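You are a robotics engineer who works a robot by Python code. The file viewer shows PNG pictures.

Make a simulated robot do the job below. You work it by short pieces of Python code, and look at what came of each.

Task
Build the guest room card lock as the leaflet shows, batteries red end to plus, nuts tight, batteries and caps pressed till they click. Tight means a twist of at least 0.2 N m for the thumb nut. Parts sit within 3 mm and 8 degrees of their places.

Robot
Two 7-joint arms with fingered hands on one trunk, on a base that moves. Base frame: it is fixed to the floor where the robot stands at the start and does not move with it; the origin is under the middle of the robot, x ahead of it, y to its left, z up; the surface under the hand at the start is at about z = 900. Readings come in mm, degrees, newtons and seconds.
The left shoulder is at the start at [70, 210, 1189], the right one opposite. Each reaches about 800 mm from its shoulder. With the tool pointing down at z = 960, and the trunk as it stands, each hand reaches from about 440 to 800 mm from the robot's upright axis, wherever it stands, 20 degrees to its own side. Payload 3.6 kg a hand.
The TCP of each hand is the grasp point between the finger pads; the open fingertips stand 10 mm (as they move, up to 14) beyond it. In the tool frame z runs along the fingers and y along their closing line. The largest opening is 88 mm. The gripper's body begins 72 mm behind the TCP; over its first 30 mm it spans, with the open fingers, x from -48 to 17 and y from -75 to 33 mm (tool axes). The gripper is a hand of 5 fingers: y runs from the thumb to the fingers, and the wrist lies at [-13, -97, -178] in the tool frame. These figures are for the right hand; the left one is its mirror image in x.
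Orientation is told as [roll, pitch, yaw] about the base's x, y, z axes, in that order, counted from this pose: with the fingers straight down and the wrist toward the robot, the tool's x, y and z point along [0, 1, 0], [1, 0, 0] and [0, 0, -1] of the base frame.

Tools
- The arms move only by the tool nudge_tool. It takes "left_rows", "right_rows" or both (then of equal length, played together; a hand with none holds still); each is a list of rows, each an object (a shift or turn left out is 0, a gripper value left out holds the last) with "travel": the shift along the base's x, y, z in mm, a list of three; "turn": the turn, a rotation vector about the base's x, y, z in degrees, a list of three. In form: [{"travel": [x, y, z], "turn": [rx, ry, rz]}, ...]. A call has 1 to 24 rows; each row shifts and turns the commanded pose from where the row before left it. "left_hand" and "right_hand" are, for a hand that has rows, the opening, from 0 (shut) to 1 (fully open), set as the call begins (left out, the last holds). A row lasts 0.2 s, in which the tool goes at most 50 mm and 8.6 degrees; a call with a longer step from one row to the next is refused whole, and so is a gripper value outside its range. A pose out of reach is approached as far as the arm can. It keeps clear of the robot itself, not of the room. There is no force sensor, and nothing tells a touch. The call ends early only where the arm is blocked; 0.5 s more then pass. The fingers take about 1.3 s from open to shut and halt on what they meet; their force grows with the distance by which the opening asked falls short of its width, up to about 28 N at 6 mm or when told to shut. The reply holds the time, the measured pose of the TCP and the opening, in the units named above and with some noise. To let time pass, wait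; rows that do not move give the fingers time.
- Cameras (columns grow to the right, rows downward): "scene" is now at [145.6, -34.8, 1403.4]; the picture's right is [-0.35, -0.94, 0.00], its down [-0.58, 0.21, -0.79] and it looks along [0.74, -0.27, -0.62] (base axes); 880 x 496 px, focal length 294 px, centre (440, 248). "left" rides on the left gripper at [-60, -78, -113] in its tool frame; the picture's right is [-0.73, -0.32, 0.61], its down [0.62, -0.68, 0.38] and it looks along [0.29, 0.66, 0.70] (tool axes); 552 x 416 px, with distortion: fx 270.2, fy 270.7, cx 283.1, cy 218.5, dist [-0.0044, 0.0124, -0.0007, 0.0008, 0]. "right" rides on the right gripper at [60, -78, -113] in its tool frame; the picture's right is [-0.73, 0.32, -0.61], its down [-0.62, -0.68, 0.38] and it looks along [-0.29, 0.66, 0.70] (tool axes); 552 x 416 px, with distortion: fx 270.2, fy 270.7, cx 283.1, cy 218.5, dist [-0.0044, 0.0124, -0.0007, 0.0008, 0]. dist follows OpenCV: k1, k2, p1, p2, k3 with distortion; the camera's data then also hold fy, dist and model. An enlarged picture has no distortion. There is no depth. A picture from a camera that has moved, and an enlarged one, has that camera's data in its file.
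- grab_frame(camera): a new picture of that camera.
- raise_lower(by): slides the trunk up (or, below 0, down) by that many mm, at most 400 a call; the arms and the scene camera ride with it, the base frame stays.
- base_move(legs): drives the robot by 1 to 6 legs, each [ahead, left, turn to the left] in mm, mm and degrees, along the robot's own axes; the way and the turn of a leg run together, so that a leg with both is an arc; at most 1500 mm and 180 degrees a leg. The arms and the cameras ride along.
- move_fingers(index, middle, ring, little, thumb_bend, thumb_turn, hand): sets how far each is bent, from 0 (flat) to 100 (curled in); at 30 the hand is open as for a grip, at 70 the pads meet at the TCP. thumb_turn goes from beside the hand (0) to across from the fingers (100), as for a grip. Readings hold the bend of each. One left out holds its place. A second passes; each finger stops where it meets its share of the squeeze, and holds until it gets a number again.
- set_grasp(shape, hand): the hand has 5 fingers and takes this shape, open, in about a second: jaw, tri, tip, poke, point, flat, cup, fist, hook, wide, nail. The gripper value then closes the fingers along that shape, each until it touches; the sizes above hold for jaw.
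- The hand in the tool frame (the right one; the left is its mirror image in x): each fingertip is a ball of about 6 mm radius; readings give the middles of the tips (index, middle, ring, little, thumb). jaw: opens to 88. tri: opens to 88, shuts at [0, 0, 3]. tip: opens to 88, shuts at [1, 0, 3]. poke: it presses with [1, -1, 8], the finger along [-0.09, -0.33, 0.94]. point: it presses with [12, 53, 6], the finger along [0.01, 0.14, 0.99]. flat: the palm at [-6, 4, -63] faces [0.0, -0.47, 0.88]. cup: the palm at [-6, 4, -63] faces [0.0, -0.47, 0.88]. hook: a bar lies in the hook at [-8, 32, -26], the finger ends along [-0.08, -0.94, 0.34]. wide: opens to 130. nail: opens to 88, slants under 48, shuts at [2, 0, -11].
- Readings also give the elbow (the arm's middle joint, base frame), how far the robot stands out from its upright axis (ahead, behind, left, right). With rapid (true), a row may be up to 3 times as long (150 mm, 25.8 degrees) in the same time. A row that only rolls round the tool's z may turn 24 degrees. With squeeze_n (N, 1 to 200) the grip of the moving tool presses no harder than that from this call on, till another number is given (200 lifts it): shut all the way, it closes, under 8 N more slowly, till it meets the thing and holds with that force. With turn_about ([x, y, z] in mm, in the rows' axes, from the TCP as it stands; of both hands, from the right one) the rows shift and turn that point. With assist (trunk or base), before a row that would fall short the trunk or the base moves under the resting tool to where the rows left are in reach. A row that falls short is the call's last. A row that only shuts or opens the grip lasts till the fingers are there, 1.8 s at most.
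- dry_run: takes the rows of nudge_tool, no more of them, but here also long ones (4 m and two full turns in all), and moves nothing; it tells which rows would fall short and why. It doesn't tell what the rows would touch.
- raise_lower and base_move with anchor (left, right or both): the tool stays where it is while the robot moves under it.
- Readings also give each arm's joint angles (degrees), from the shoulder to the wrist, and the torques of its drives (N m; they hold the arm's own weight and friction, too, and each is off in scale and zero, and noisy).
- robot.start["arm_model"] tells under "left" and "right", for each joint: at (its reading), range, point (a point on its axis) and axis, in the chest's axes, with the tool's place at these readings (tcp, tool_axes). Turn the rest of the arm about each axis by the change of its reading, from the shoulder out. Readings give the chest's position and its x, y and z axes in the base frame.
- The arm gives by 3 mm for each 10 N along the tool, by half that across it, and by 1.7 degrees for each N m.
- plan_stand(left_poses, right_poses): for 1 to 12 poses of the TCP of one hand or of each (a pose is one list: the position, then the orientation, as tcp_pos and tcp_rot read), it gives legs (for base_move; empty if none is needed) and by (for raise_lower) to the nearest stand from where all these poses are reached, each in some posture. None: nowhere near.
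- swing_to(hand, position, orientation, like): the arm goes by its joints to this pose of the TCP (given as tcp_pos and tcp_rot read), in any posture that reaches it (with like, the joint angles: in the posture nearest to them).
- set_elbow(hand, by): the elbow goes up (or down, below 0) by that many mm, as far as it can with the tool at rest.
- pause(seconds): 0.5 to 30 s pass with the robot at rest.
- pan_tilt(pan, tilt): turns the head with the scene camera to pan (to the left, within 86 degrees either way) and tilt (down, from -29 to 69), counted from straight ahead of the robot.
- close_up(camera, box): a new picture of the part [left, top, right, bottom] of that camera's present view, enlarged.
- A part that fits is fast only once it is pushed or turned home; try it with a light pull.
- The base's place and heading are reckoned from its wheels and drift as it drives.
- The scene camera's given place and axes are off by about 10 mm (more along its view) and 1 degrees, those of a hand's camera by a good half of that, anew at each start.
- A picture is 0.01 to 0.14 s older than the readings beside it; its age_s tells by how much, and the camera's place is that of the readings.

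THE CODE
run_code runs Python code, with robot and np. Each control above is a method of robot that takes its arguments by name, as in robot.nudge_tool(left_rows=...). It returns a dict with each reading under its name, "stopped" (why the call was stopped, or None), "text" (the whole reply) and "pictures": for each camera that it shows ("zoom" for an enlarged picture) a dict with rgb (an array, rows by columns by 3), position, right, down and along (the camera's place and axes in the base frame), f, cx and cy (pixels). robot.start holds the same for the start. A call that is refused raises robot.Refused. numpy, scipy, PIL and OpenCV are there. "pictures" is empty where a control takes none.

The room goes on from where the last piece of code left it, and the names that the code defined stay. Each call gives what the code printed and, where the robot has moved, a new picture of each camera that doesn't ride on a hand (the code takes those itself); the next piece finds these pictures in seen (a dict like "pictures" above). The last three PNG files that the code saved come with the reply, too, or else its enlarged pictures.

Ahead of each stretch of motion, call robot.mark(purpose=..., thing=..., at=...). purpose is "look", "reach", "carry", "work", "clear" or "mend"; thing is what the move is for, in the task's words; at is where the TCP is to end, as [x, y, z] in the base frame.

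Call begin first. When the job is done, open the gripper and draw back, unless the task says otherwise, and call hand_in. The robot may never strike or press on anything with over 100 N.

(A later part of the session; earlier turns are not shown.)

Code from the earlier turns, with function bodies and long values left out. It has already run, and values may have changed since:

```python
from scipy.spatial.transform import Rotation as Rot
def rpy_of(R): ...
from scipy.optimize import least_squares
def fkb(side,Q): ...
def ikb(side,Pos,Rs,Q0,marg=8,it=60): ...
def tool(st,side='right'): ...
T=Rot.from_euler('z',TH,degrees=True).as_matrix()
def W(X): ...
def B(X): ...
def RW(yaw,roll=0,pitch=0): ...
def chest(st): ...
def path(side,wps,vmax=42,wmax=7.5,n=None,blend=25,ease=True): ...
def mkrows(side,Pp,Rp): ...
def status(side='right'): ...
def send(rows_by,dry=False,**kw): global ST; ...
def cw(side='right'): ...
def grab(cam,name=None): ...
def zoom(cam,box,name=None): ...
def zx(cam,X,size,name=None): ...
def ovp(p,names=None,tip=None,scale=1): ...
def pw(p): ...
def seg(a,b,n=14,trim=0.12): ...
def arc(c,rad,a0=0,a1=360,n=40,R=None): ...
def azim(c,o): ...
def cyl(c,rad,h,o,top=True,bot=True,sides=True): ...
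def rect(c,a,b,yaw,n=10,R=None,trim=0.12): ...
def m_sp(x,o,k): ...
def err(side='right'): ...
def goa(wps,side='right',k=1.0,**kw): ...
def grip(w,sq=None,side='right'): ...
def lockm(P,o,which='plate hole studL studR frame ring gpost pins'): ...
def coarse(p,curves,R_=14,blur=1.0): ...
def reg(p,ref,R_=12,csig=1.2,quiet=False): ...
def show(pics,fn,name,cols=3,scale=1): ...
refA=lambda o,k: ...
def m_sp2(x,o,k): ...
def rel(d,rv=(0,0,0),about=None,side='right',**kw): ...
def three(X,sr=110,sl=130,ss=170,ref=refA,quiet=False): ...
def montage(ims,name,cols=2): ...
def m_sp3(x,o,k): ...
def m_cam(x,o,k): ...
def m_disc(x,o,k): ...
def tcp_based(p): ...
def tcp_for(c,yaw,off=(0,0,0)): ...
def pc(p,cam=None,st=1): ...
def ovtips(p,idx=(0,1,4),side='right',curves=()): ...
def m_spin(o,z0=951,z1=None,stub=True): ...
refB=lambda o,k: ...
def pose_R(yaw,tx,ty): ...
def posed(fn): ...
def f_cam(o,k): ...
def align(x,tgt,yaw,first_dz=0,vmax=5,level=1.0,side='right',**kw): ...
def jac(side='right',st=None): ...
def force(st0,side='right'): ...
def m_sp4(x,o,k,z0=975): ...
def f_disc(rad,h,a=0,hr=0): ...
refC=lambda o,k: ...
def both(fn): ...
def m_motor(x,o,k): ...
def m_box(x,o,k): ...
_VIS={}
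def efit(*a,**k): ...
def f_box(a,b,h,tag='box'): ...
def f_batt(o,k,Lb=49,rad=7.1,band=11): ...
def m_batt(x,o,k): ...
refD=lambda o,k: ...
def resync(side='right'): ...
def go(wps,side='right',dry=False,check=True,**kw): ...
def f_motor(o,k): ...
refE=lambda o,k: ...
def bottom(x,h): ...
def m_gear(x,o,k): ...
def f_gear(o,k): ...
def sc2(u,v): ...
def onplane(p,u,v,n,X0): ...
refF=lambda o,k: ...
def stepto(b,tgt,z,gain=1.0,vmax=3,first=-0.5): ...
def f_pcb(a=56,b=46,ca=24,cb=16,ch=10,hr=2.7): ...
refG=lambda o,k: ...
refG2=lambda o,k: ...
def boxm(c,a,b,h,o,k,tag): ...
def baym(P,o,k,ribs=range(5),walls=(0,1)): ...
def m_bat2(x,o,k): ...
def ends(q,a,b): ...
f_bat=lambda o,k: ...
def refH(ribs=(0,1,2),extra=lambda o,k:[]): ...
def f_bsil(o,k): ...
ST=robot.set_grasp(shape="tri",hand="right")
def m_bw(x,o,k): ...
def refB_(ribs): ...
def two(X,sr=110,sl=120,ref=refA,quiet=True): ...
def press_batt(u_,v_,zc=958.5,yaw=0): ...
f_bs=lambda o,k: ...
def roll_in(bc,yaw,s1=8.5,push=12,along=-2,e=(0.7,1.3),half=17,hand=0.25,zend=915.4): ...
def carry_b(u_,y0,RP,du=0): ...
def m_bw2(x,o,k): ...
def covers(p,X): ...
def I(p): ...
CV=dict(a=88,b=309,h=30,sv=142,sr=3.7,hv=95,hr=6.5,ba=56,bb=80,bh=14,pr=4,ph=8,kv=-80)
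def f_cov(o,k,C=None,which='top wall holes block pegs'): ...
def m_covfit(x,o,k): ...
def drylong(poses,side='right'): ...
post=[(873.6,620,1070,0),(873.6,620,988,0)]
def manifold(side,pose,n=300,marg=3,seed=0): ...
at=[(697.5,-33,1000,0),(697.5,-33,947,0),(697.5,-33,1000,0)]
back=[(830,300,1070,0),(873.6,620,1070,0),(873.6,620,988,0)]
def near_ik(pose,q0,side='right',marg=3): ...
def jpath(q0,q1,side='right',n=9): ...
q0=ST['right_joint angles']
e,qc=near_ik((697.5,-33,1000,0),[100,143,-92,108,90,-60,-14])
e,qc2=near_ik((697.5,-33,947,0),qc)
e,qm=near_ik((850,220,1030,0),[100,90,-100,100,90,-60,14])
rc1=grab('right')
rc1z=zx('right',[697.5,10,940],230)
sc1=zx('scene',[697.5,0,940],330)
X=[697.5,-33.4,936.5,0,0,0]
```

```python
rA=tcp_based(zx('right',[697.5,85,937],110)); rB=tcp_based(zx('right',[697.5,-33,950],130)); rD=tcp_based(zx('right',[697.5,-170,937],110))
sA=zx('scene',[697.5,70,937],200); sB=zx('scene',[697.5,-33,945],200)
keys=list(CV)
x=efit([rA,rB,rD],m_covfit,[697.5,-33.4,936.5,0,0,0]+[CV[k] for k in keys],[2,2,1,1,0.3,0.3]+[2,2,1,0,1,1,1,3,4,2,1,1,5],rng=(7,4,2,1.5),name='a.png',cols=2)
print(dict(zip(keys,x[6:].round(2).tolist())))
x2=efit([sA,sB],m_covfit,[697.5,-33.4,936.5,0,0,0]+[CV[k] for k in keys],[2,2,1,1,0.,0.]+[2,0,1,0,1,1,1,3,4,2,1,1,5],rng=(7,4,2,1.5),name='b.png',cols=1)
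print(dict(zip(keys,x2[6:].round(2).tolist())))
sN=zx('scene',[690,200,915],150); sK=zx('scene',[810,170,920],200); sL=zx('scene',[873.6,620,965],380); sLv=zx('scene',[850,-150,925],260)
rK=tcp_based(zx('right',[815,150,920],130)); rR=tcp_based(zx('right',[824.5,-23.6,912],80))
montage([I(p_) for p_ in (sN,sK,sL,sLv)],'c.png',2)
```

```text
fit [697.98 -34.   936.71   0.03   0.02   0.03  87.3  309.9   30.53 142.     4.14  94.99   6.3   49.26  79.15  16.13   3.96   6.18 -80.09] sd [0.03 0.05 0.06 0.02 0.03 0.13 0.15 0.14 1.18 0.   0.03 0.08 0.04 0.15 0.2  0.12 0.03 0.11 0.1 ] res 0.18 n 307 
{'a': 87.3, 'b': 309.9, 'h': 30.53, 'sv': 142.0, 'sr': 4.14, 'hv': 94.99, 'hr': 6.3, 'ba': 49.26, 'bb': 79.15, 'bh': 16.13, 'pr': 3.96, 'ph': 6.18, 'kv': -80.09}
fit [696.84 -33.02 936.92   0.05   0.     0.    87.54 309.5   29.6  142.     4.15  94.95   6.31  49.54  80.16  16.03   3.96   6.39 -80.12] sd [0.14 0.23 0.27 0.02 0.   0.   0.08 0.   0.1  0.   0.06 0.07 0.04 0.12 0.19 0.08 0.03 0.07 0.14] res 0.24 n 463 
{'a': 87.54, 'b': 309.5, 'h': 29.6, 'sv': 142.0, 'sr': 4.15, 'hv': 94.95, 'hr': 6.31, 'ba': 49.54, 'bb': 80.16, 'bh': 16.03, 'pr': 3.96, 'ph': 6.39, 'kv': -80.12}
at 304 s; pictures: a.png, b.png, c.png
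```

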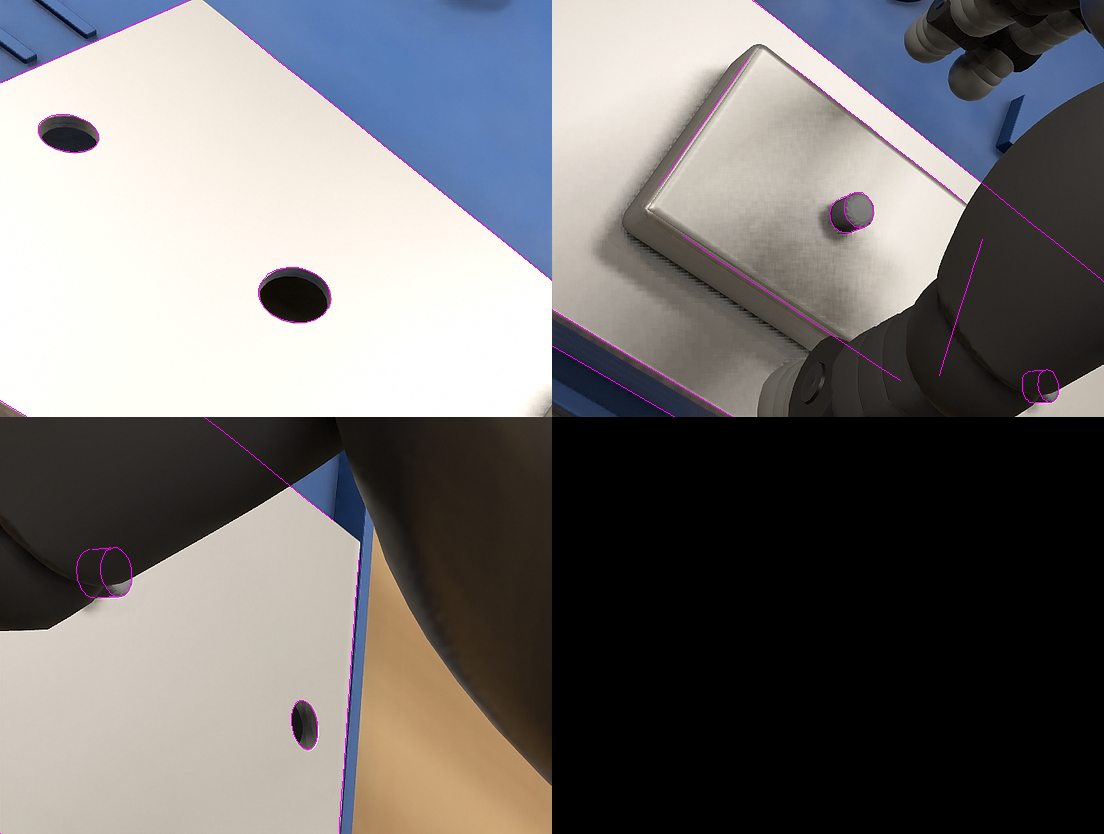

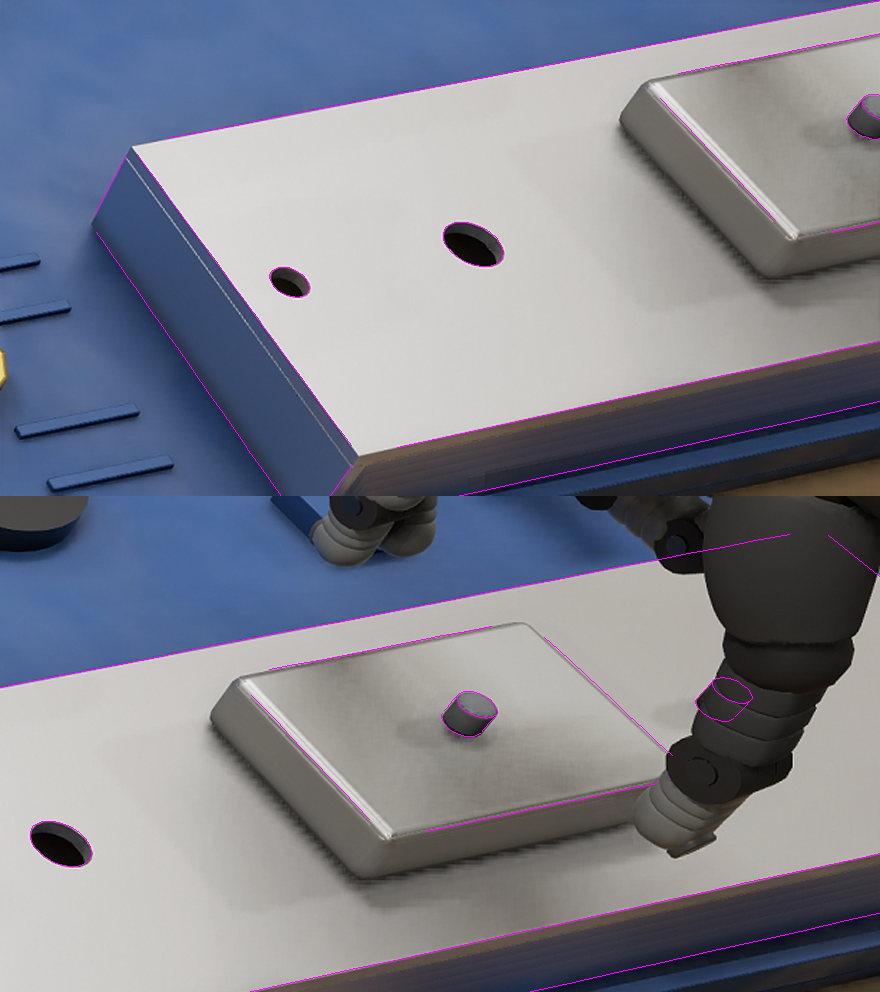

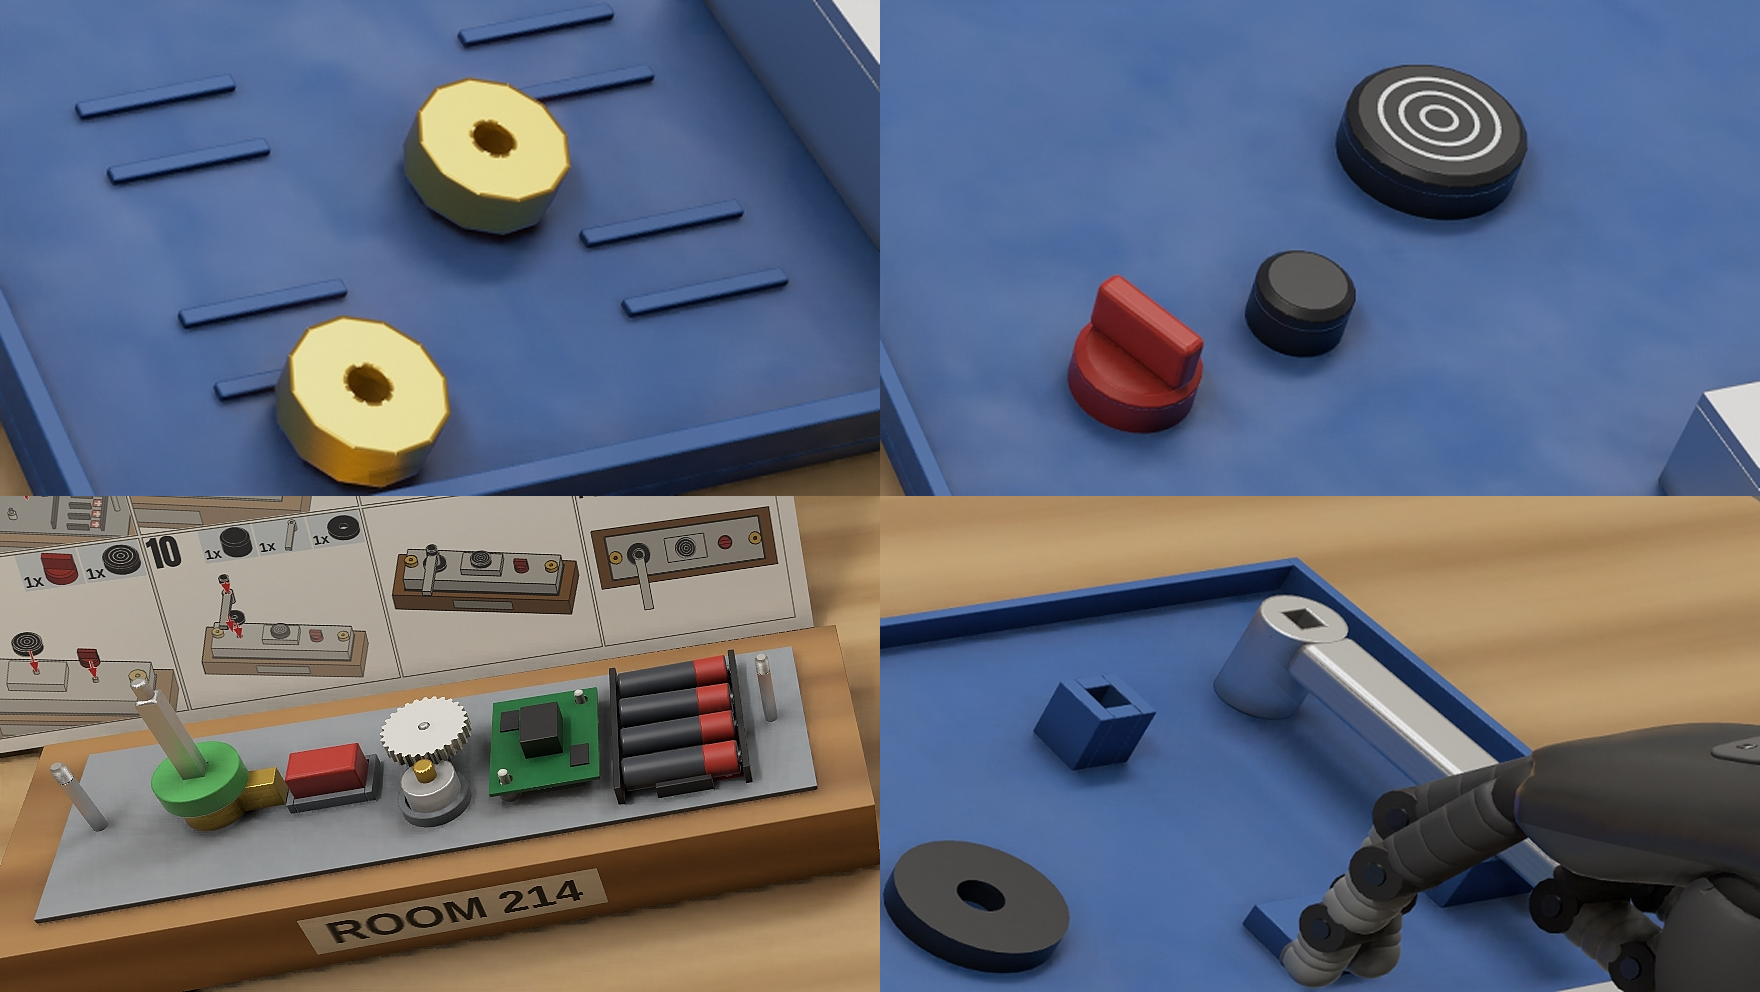

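```python
CV.update(a=87.5,b=309.7,h=29.7,sr=4.15,hv=95,hr=6.3,ba=49.5,bb=79.6,bh=16.05,pr=3.96,ph=6.3,kv=-80.1)
go([(698.7,-34.8,960),(698.7,-34.8,947.3)],vmax=9); st0=ST
go([(698.7,-34.8,947.3)],hand=0,sq=24); print(ST['right_fingertips'],'F',force(st0))
def fitcov(x0,pics,name='a.png',which='top holes block pegs',rng=(7,4,2,1.5),**k):
    return efit(pics,posed(lambda o,k:f_cov(o,k,which=which)),x0,[3,3,3,2,2,2],rng=rng,name=name,**k)
def covpics():
    c=W(tool(ST)[0]); return [tcp_based(zx('right',c+[0,118,-11],110)),tcp_based(zx('right',c+[0,0,3],130)),tcp_based(zx('right',c+[0,-136,-11],110))]
x=fitcov([698,-34,936.7,0,0,0],covpics())
```

```text
right t 305.6 W [700.01 -33.51 949.  ] rpy [ 0.2  0.  -0.3] err [1.31 1.29 1.7 ] [ 0.2 -0.  -0.3] w 71.8 q [-58.4, 33.5, 80.6, 107.0, 77.4, -69.9, -16.4] stopped None
right t 307.5 W [700.37 -33.29 949.3 ] rpy [ 0.2  0.  -0.3] err [1.67 1.51 2.  ] [ 0.2 -0.  -0.3] w 45.2 q [-58.4, 33.5, 80.5, 107.0, 77.4, -69.9, -16.4] stopped None
[[6.7, 25.9, 4.0], [-6.9, 26.6, 3.2], [-21.0, -6.3, -46.5], [-29.9, -7.4, -51.6], [-0.1, -33.1, 2.5]] F [ 2.31 -0.24 -1.68]
fit [697.36 -34.32 936.82   0.08   0.12  -0.01] sd [0.03 0.03 0.04 0.02 0.02 0.1 ] res 0.24 n 374
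at 308 s; pictures: scene, a.png
```

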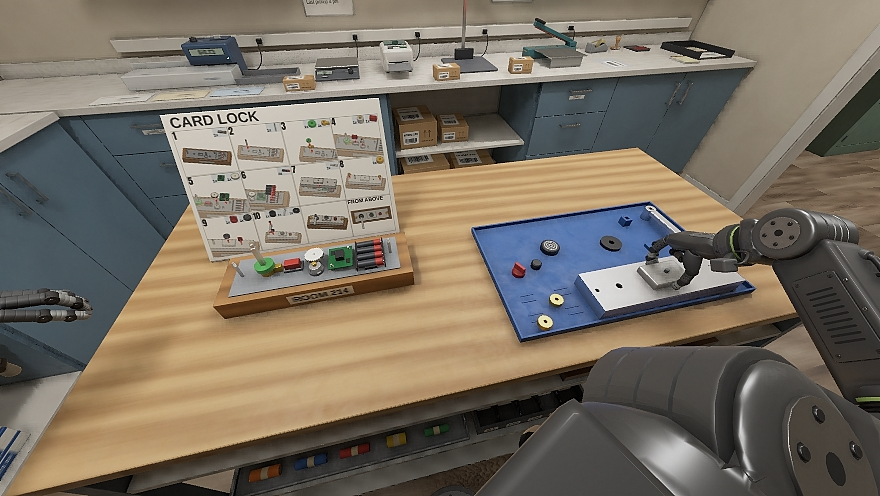

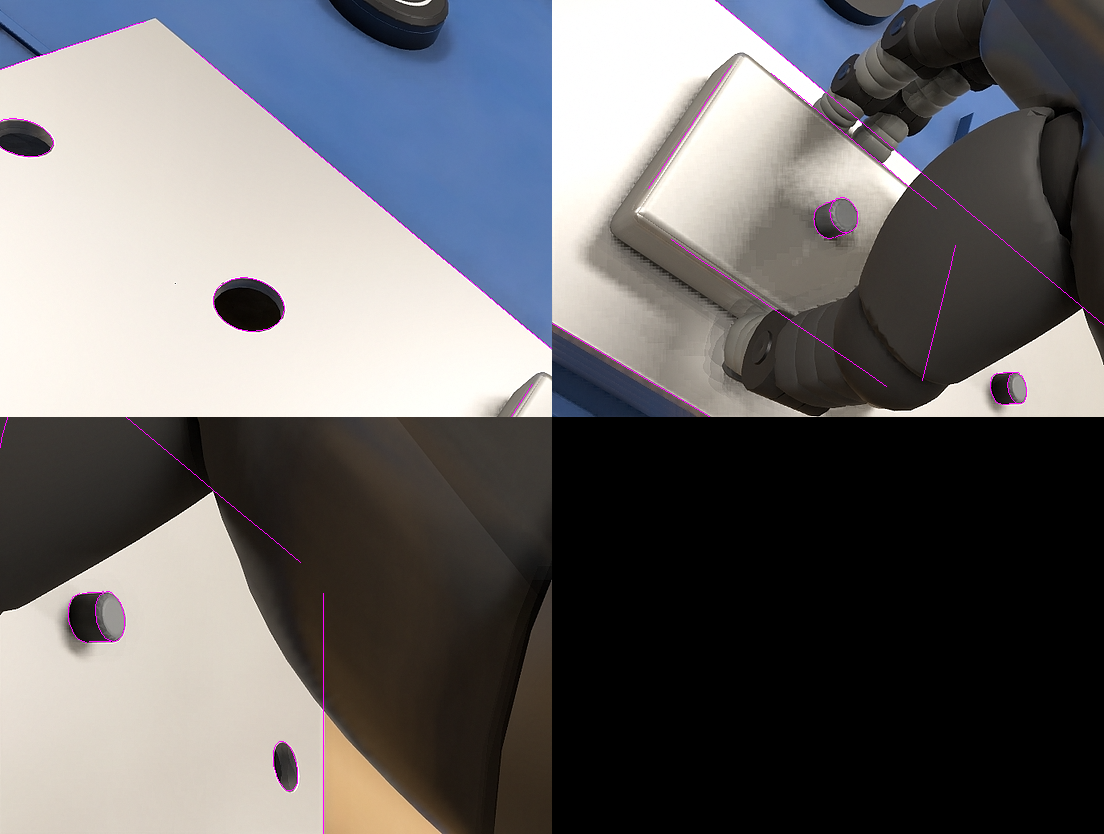

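```python
def inhand(x,st=None):
    p_,R_=tool(st or ST); Rw=T.T@R_; pos=Rw.T@(np.array(x[:3])-W(p_)); Rr=Rw.T@pose_R(*x[3:6]); return pos,Rr
def fromhand(ih,st=None):
    p_,R_=tool(st or ST); Rw=T.T@R_; pos=W(p_)+Rw@ih[0]; Rm=Rw@ih[1]
    s=least_squares(lambda a:Rot.from_matrix(pose_R(*a)@Rm.T).as_rotvec(),[np.degrees(np.arctan2(Rm[1,0],Rm[0,0])),0,0]); return np.r_[pos,s.x]
def ihstr(ih): 
    R0w=T.T@RW(0); return ih[0].round(2),np.degrees(Rot.from_matrix(R0w@ih[1]).as_rotvec()).round(2)
IH=inhand(x); print(ihstr(IH))
robot.mark(purpose="carry",thing="the cover",at=B([873.6,620,990]).tolist())
go([(698.7,-34.8,955),(702,-33,985)],vmax=9); print(ST['right_fingertips'],'F',force(st0))
x=fitcov(fromhand(IH),covpics()); IH=inhand(x); print(ihstr(IH))
```

```text
(array([-1.08, -3.  , 12.48]), array([-0.08, -0.01,  0.37]))
right t 309.9 W [702.63 -32.49 984.3 ] rpy [ 0.2  0.  -0.3] err [ 0.63  0.51 -0.7 ] [ 0.2 -0.  -0.3] w 36.7 q [-60.1, 35.9, 86.0, 108.0, 79.6, -74.3, -13.9] stopped None
[[6.7, 25.9, 4.0], [-8.3, 27.0, 3.3], [-21.4, -5.3, -53.6], [-31.1, -5.0, -59.1], [-0.6, -29.7, 2.3]] F [ 1.29 -0.06 -9.03]
fit [700.86 -33.66 971.13   0.63   1.47  -0.09] sd [0.03 0.03 0.03 0.02 0.02 0.1 ] res 0.22 n 370 
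(array([-1.23, -1.77, 13.17]), array([ 1.27, -0.09,  0.93]))
at 310 s; pictures: scene, a.png
```

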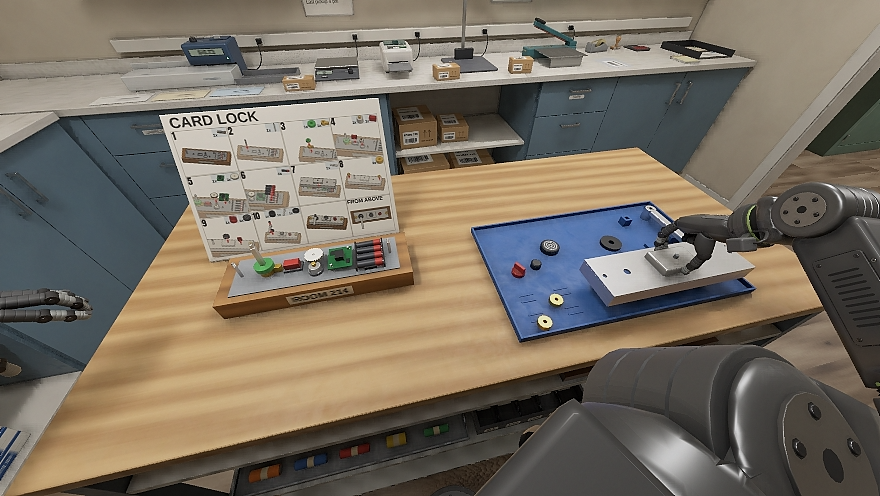

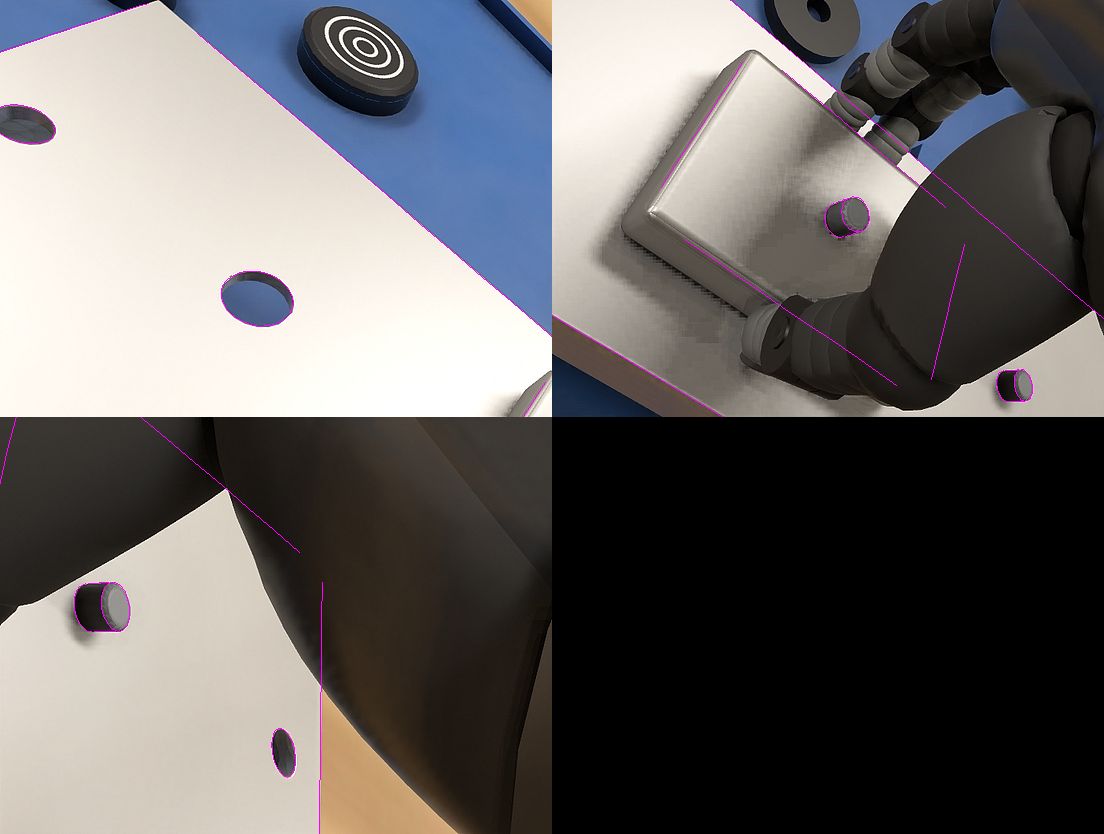

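```python
END=(874.5,620.5,1078,0)
cands=[[(790,250,1035,0),(860,480,1078,0)],[(780,250,1025,0),(850,450,1072,10)],[(780,250,1015,0),(850,450,1072,20)],[(780,250,1025,0),(850,450,1072,20)],[(780,250,1015,0),(840,420,1072,15)],[(775,230,1010,0),(830,400,1070,20)],[(780,250,1015,10),(850,450,1072,25)],[(780,250,1015,-5),(850,450,1072,15)],[(790,260,1010,0),(850,430,1065,0)],[(770,250,1010,0),(850,430,1065,10)]]
good=[]
for c_ in cands:
    print(c_,end=' '); 
    if go(c_+[END],dry=True,vmax=36): good.append(c_)
```

```text
[(790, 250, 1035, 0), (860, 480, 1078, 0)] 21 rows: right hand would fall short: row 11, 12, 13 (row 11: joint 1, 6 at its end (1 is at the shoulder); short by 35.0 mm and 1.0 degrees; another posture of the arm reaches the last pose; with assist the robot looks for a place from which the rows are in reach)
[(780, 250, 1025, 0), (850, 450, 1072, 10)] 21 rows: right hand would fall short: row 20, 21 (row 20: joint 1, 2, 6 at its end (1 is at the shoulder); short by 17.0 mm and 1.0 degrees; another posture of the arm reaches the last pose; with assist the robot looks for a place from which the rows are in reach)
[(780, 250, 1015, 0), (850, 450, 1072, 20)] 21 rows: right hand would fall short: row 20, 21 (row 20: joint 1, 2, 6 at its end (1 is at the shoulder); short by 15.0 mm and 2.0 degrees; another posture of the arm reaches the last pose; with assist the robot looks for a place from which the rows are in reach)
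[(780, 250, 1025, 0), (850, 450, 1072, 20)] 21 rows: right hand would fall short: row 20, 21 (row 20: joint 1, 2, 6 at its end (1 is at the shoulder); short by 15.0 mm and 2.0 degrees; another posture of the arm reaches the last pose; with assist the robot looks for a place from which the rows are in reach)
[(780, 250, 1015, 0), (840, 420, 1072, 15)] 21 rows: right hand would fall short: row 20, 21 (row 20: joint 1, 2, 6 at its end (1 is at the shoulder); short by 17.0 mm and 1.0 degrees; another posture of the arm reaches the last pose; with assist the robot looks for a place from which the rows are in reach)
[(775, 230, 1010, 0), (830, 400, 1070, 20)] 21 rows: right hand would fall short: row 20, 21 (row 20: joint 1, 2, 6 at its end (1 is at the shoulder); short by 16.0 mm and 1.0 degrees; another posture of the arm reaches the last pose; with assist the robot looks for a place from which the rows are in reach)
[(780, 250, 1015, 10), (850, 450, 1072, 25)] 21 rows: right hand would fall short: row 20, 21 (row 20: joint 1, 2, 6 at its end (1 is at the shoulder); short by 14.0 mm and 2.0 degrees; another posture of the arm reaches the last pose; with assist the robot looks for a place from which the rows are in reach)
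[(780, 250, 1015, -5), (850, 450, 1072, 15)] 21 rows: right hand would fall short: row 20, 21 (row 20: joint 1, 2, 6 at its end (1 is at the shoulder); short by 16.0 mm and 1.0 degrees; another posture of the arm reaches the last pose; with assist the robot looks for a place from which the rows are in reach)
[(790, 260, 1010, 0), (850, 430, 1065, 0)] 21 rows: right hand would fall short: row 20, 21 (row 20: joint 1, 2, 6 at its end (1 is at the shoulder); short by 22.0 mm and 0.0 degrees; another posture of the arm reaches the last pose; with assist the robot looks for a place from which the rows are in reach)
[(770, 250, 1010, 0), (850, 430, 1065, 10)] 21 rows: right hand would fall short: row 20, 21 (row 20: joint 1, 2, 6 at its end (1 is at the shoulder); short by 17.0 mm and 1.0 degrees; another posture of the arm reaches the last pose; with assist the robot looks for a place from which the rows are in reach)
at 310 s; pictures: scene
```

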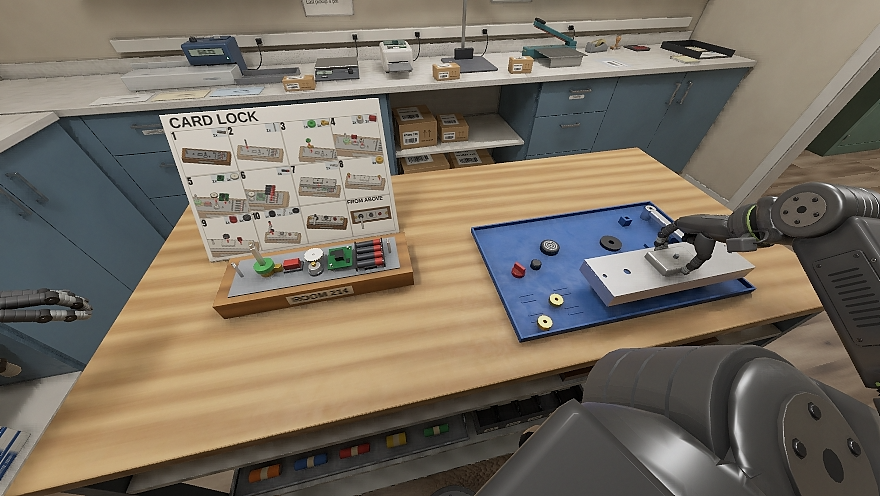

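```python
import io,contextlib
def qdry(wps,**k):
    with contextlib.redirect_stdout(io.StringIO()) as f: ok=go(wps,dry=True,**k)
    return ok,f.getvalue()
res=[]
for (u1,v1) in ((800,60),(850,60),(850,130),(890,130),(830,200),(880,200)):
    for z1 in (988,1005):
        for y1 in (0,15,30):
            c_=[(u1,v1,z1,y1),(870,290,1025,y1),(870,480,1076,y1/3)]
            ok,t_=qdry(c_+[END],vmax=36); res.append((ok,c_,t_))
            print(ok,c_[0],t_[:100].strip() if not ok else '')
```

```text
False (800, 60, 988, 0) 22 rows: right hand would fall short: row 21, 22 (row 21: joint 1, 2, 6 at its end (1 is at the shou
False (800, 60, 988, 15) 22 rows: right hand would fall short: row 21, 22 (row 21: joint 1, 2, 6 at its end (1 is at the shou
False (800, 60, 988, 30) 22 rows: right hand would fall short: row 21, 22 (row 21: joint 1, 2, 6 at its end (1 is at the shou
False (800, 60, 1005, 0) 22 rows: right hand would fall short: row 21, 22 (row 21: joint 1, 2, 6 at its end (1 is at the shou
False (800, 60, 1005, 15) 22 rows: right hand would fall short: row 21, 22 (row 21: joint 1, 2, 6 at its end (1 is at the shou
False (800, 60, 1005, 30) 22 rows: right hand would fall short: row 21, 22 (row 21: joint 1, 2, 6 at its end (1 is at the shou
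False (850, 60, 988, 0) 23 rows: right hand would fall short: row 22, 23 (row 22: joint 1, 2, 6 at its end (1 is at the shou
False (850, 60, 988, 15) 23 rows: right hand would fall short: row 22, 23 (row 22: joint 1, 2, 6 at its end (1 is at the shou
False (850, 60, 988, 30) 23 rows: right hand would fall short: row 22, 23 (row 22: joint 1, 2, 6 at its end (1 is at the shou
False (850, 60, 1005, 0) 23 rows: right hand would fall short: row 22, 23 (row 22: joint 1, 2, 6 at its end (1 is at the shou
False (850, 60, 1005, 15) 23 rows: right hand would fall short: row 22, 23 (row 22: joint 1, 2, 6 at its end (1 is at the shou
False (850, 60, 1005, 30) 23 rows: right hand would fall short: row 22, 23 (row 22: joint 1, 2, 6 at its end (1 is at the shou
False (850, 130, 988, 0) 22 rows: right hand would fall short: row 21, 22 (row 21: joint 1, 2, 6 at its end (1 is at the shou
False (850, 130, 988, 15) 22 rows: right hand would fall short: row 21, 22 (row 21: joint 1, 2, 6 at its end (1 is at the shou
False (850, 130, 988, 30) 22 rows: right hand would fall short: row 21, 22 (row 21: joint 1, 2, 6 at its end (1 is at the shou
False (850, 130, 1005, 0) 22 rows: right hand would fall short: row 21, 22 (row 21: joint 1, 2, 6 at its end (1 is at the shou
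False (850, 130, 1005, 15) 22 rows: right hand would fall short: row 21, 22 (row 21: joint 1, 2, 6 at its end (1 is at the shou
False (850, 130, 1005, 30) 22 rows: right hand would fall short: row 21, 22 (row 21: joint 1, 2, 6 at its end (1 is at the shou
False (890, 130, 988, 0) 23 rows: right hand would fall short: row 22, 23 (row 22: joint 1, 2, 6 at its end (1 is at the shou
False (890, 130, 988, 15) 23 rows: right hand would fall short: row 22, 23 (row 22: joint 1, 2, 6 at its end (1 is at the shou
False (890, 130, 988, 30) 23 rows: right hand would fall short: row 22, 23 (row 22: joint 1, 2, 6 at its end (1 is at the shou
False (890, 130, 1005, 0) 23 rows: right hand would fall short: row 22, 23 (row 22: joint 1, 2, 6 at its end (1 is at the shou
False (890, 130, 1005, 15) 23 rows: right hand would fall short: row 22, 23 (row 22: joint 1, 2, 6 at its end (1 is at the shou
False (890, 130, 1005, 30) 23 rows: right hand would fall short: row 22, 23 (row 22: joint 1, 2, 6 at its end (1 is at the shou
False (830, 200, 988, 0) 22 rows: right hand would fall short: row 21, 22 (row 21: joint 1, 2, 6 at its end (1 is at the shou
False (830, 200, 988, 15) 22 rows: right hand would fall short: row 21, 22 (row 21: joint 1, 2, 6 at its end (1 is at the shou
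False (830, 200, 988, 30) 22 rows: right hand would fall short: row 21, 22 (row 21: joint 1, 2, 6 at its end (1 is at the shou
False (830, 200, 1005, 0) 22 rows: right hand would fall short: row 21, 22 (row 21: joint 1, 2, 6 at its end (1 is at the shou
False (830, 200, 1005, 15) 22 rows: right hand would fall short: row 21, 22 (row 21: joint 1, 2, 6 at its end (1 is at the shou
False (830, 200, 1005, 30) 22 rows: right hand would fall short: row 21, 22 (row 21: joint 1, 2, 6 at its end (1 is at the shou
False (880, 200, 988, 0) 22 rows: right hand would fall short: row 21, 22 (row 21: joint 1, 2, 6 at its end (1 is at the shou
False (880, 200, 988, 15) 22 rows: right hand would fall short: row 21, 22 (row 21: joint 1, 2, 6 at its end (1 is at the shou
False (880, 200, 988, 30) 22 rows: right hand would fall short: row 21, 22 (row 21: joint 1, 2, 6 at its end (1 is at the shou
False (880, 200, 1005, 0) 22 rows: right hand would fall short: row 21, 22 (row 21: joint 1, 2, 6 at its end (1 is at the shou
False (880, 200, 1005, 15) 22 rows: right hand would fall short: row 21, 22 (row 21: joint 1, 2, 6 at its end (1 is at the shou
False (880, 200, 1005, 30) 22 rows: right hand would fall short: row 21, 22 (row 21: joint 1, 2, 6 at its end (1 is at the shou
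at 310 s; pictures: scene
```

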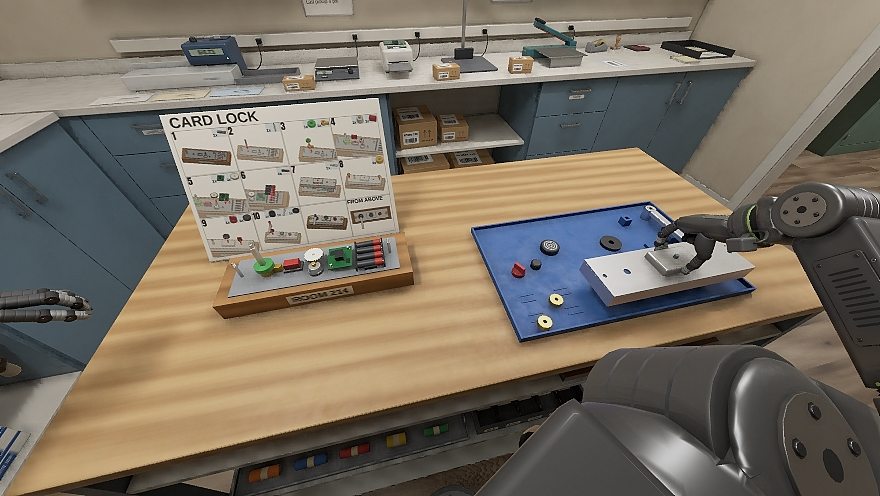

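```python
go([(760,70,1020,0),(845,255,1055,0)],vmax=34,sq=200,hand=0); print(ST['right_fingertips'])
x=fitcov(fromhand(IH),covpics()); IH=inhand(x); print(ihstr(IH))
q0=ST['right_joint angles']
for P2 in ((850,290,1065,0),(860,350,1075,0),(868,430,1085,0)):
    for like in ([150,75,-140,120,70,-65,70],[120,70,-120,120,70,-65,70]):
        e,q1=near_ik(P2,like,marg=6); print(P2,round(e,1),q1.round(0)); jpath(q0,q1,n=7)
```

```text
right t 312.9 W [ 844.76  256.38 1055.6 ] rpy [ 0.2  0.  -0.3] err [-0.24  1.38  0.6 ] [ 0.2 -0.  -0.3] w 34.3 q [-55.6, 80.2, 68.5, 128.1, 63.7, -80.6, 53.2] stopped None
[[6.7, 25.9, 4.0], [-6.7, 26.6, 2.9], [-21.5, -2.9, -54.5], [-31.1, -5.0, -59.1], [0.5, -30.4, 3.3]]
fit [ 843.07  255.6  1041.2    -0.28    1.23    1.24] sd [0.05 0.04 0.06 0.03 0.03 0.14] res 0.31 n 248 
(array([-0.84, -1.68, 14.4 ]), array([ 1.02,  1.24, -0.  ]))
(850, 290, 1065, 0) 0.0 [ 33.  96. -25. 128.  66. -75.  63.]
   [ 844.  255. 1059.] [ 0. -0. -0.] elbow [ 556.   31. 1168.] wrist [ 746.  242. 1236.]
   [ 846.  283. 1056.] [2. 0. 2.] elbow [ 573.   38. 1168.] wrist [ 751.  261. 1234.]
   [ 847.  303. 1056.] [2. 0. 4.] elbow [ 586.   44. 1175.] wrist [ 753.  277. 1234.]
   [ 848.  314. 1058.] [2. 0. 5.] elbow [ 594.   48. 1186.] wrist [ 755.  287. 1236.]
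   [ 849.  314. 1061.] [1. 0. 5.] elbow [ 596.   49. 1199.] wrist [ 755.  291. 1239.]
   [ 850.  306. 1064.] [0. 0. 3.] elbow [ 591.   47. 1212.] wrist [ 754.  288. 1242.]
   [ 850.  290. 1065.] [ 0. -0.  0.] elbow [ 580.   42. 1221.] wrist [ 753.  277. 1243.]
(850, 290, 1065, 0) 0.0 [ 33.  96. -25. 128.  66. -75.  63.]
   [ 844.  255. 1059.] [ 0. -0. -0.] elbow [ 556.   31. 1168.] wrist [ 746.  242. 1236.]
   [ 846.  283. 1056.] [2. 0. 2.] elbow [ 573.   38. 1168.] wrist [ 751.  261. 1234.]
   [ 847.  303. 1056.] [2. 0. 4.] elbow [ 586.   44. 1175.] wrist [ 753.  277. 1234.]
   [ 848.  314. 1058.] [2. 0. 5.] elbow [ 594.   48. 1186.] wrist [ 755.  287. 1236.]
   [ 849.  314. 1061.] [1. 0. 5.] elbow [ 596.   49. 1199.] wrist [ 755.  291. 1239.]
   [ 850.  306. 1064.] [0. 0. 3.] elbow [ 591.   47. 1212.] wrist [ 754.  288. 1242.]
   [ 850.  290. 1065.] [ 0. -0.  0.] elbow [ 580.   42. 1221.] wrist [ 753.  277. 1243.]
(860, 350, 1075, 0) 0.0 [ 148.   76. -141.  126.   68.  -75.   73.]
   [ 844.  255. 1059.] [ 0. -0. -0.] elbow [ 556.   31. 1168.] wrist [ 746.  242. 1236.]
   [ 843.  298. 1041.] [7. 2. 2.] elbow [ 576.   42. 1145.] wrist [ 754.  262. 1220.]
   [ 841.  350. 1036.] [11.  4.  6.] elbow [ 605.   60. 1138.] wrist [ 761.  295. 1214.]
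   [ 839.  391. 1040.] [11.  4.  9.] elbow [ 633.   77. 1152.] wrist [ 763.  331. 1219.]
   [ 840.  408. 1049.] [ 8.  3. 11.] elbow [ 651.   89. 1184.] wrist [ 761.  356. 1229.]
   [ 848.  394. 1061.] [3. 2. 8.] elbow [ 649.   89. 1224.] wrist [ 761.  359. 1241.]
   [ 860.  350. 1075.] [-0.  0.  0.] elbow [ 627.   78. 1258.] wrist [ 763.  337. 1253.]
(860, 350, 1075, 0) 0.0 [ 147.   76. -141.  126.   68.  -75.   73.]
   [ 844.  255. 1059.] [ 0. -0. -0.] elbow [ 556.   31. 1168.] wrist [ 746.  242. 1236.]
   [ 843.  298. 1041.] [7. 2. 2.] elbow [ 576.   42. 1145.] wrist [ 754.  262. 1220.]
   [ 841.  350. 1036.] [11.  4.  6.] elbow [ 605.   60. 1138.] wrist [ 761.  295. 1214.]
   [ 839.  391. 1041.] [11.  4.  9.] elbow [ 633.   77. 1152.] wrist [ 763.  331. 1219.]
   [ 840.  408. 1049.] [ 8.  3. 11.] elbow [ 651.   88. 1184.] wrist [ 761.  356. 1229.]
   [ 848.  394. 1061.] [3. 2. 8.] elbow [ 649.   89. 1224.] wrist [ 761.  359. 1241.]
   [ 860.  350. 1075.] [ 0. -0.  0.] elbow [ 627.   78. 1258.] wrist [ 763.  337. 1253.]
(868, 430, 1085, 0) 0.0 [ 142.   55. -139.  120.   74.  -68.   86.]
   [ 844.  255. 1059.] [ 0. -0. -0.] elbow [ 556.   31. 1168.] wrist [ 746.  242. 1236.]
   [ 840.  298. 1028.] [12.  5. -1.] elbow [ 567.   42. 1128.] wrist [ 757.  250. 1207.]
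   [ 835.  379. 1016.] [22.  9.  4.] elbow [ 605.   70. 1102.] wrist [ 770.  296. 1189.]
   [ 820.  465. 1024.] [26. 11. 12.] elbow [ 656.  108. 1111.] wrist [ 773.  364. 1193.]
   [ 806.  515. 1035.] [21. 10. 17.] elbow [ 697.  143. 1162.] wrist [ 764.  423. 1211.]
   [ 822.  507. 1048.] [10.  7. 13.] elbow [ 704.  160. 1244.] wrist [ 760.  448. 1232.]
   [ 868.  430. 1085.] [ 0.  0. -0.] elbow [ 666.  152. 1329.] wrist [ 771.  417. 1263.]
(868, 430, 1085, 0) 0.0 [ 133.   60. -127.  120.   71.  -75.   84.]
   [ 844.  255. 1059.] [ 0. -0. -0.] elbow [ 556.   31. 1168.] wrist [ 746.  242. 1236.]
   [ 842.  292. 1032.] [10.  4. -2.] elbow [ 567.   41. 1133.] wrist [ 757.  250. 1212.]
   [ 840.  359. 1020.] [19.  8.  2.] elbow [ 601.   65. 1109.] wrist [ 769.  288. 1196.]
   [ 832.  432. 1025.] [22. 10.  8.] elbow [ 646.   97. 1115.] wrist [ 775.  345. 1199.]
   [ 825.  481. 1038.] [18.  9. 12.] elbow [ 684.  127. 1155.] wrist [ 771.  400. 1216.]
   [ 835.  484. 1054.] [ 9.  6. 10.] elbow [ 698.  145. 1222.] wrist [ 766.  430. 1237.]
   [ 868.  430. 1085.] [0. 0. 0.] elbow [ 675.  143. 1298.] wrist [ 771.  417. 1263.]
at 313 s; pictures: scene, a.png
```

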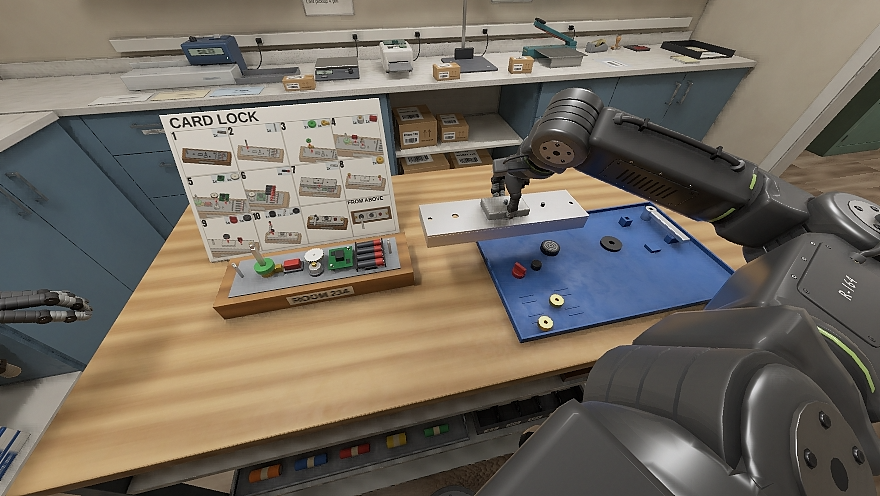

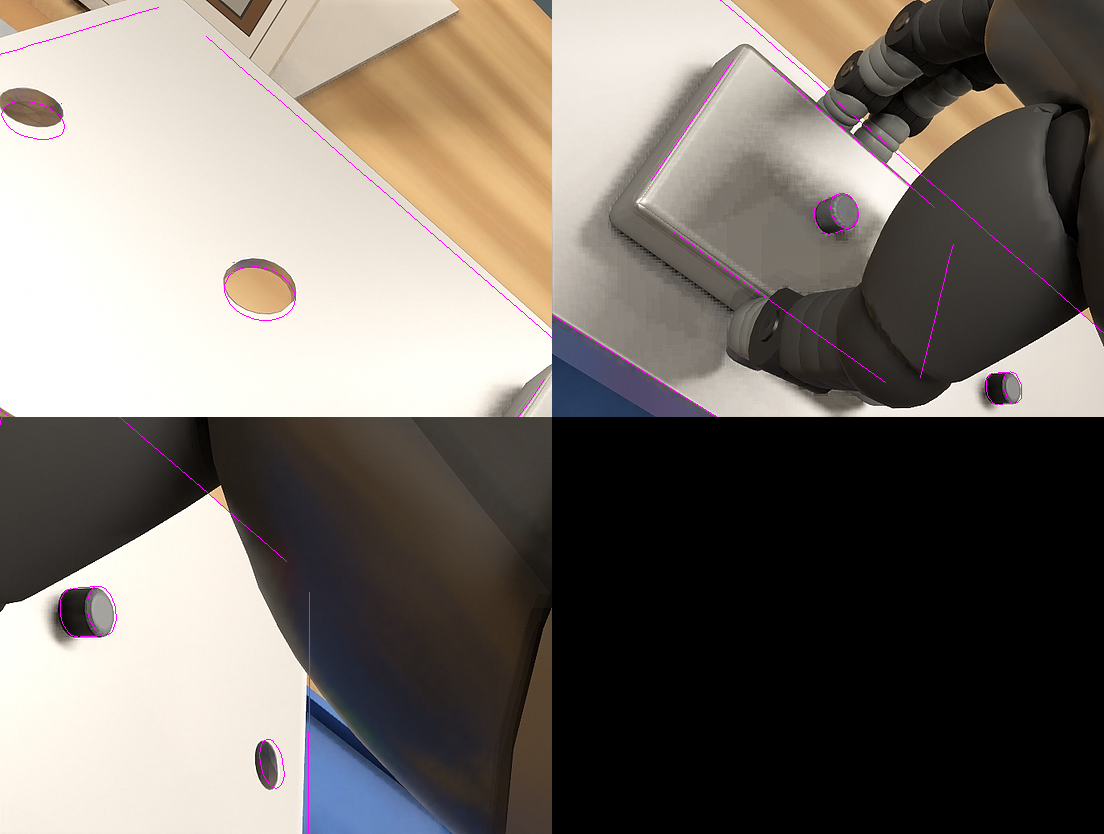

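```python
cp_=covpics()
x=fitcov(x,cp_,rng=(20,14,8,4,2,1.5)); x=fitcov(x,cp_); IH=inhand(x); print(ihstr(IH))
p_=zx('right',W(tool(ST)[0])+[-30,0,-5],45); s_=zx('scene',W(tool(ST)[0]),110); l_=zx('left',W(tool(ST)[0]),120)
montage([I(p_),I(s_),I(l_),I(zx('right',W(tool(ST)[0])+[26,0,-5],45))],'b.png',2)
```

```text
fit [ 842.99  256.24 1042.17   -0.47    1.95   -0.1 ] sd [0.03 0.03 0.04 0.02 0.02 0.09] res 0.24 n 377 
fit [ 842.99  256.24 1042.18   -0.46    1.95   -0.1 ] sd [0.03 0.03 0.04 0.02 0.02 0.09] res 0.24 n 377 
(array([-0.19, -1.77, 13.42]), array([ 1.75, -0.09, -0.17]))
at 313 s; pictures: a.png, b.png
```

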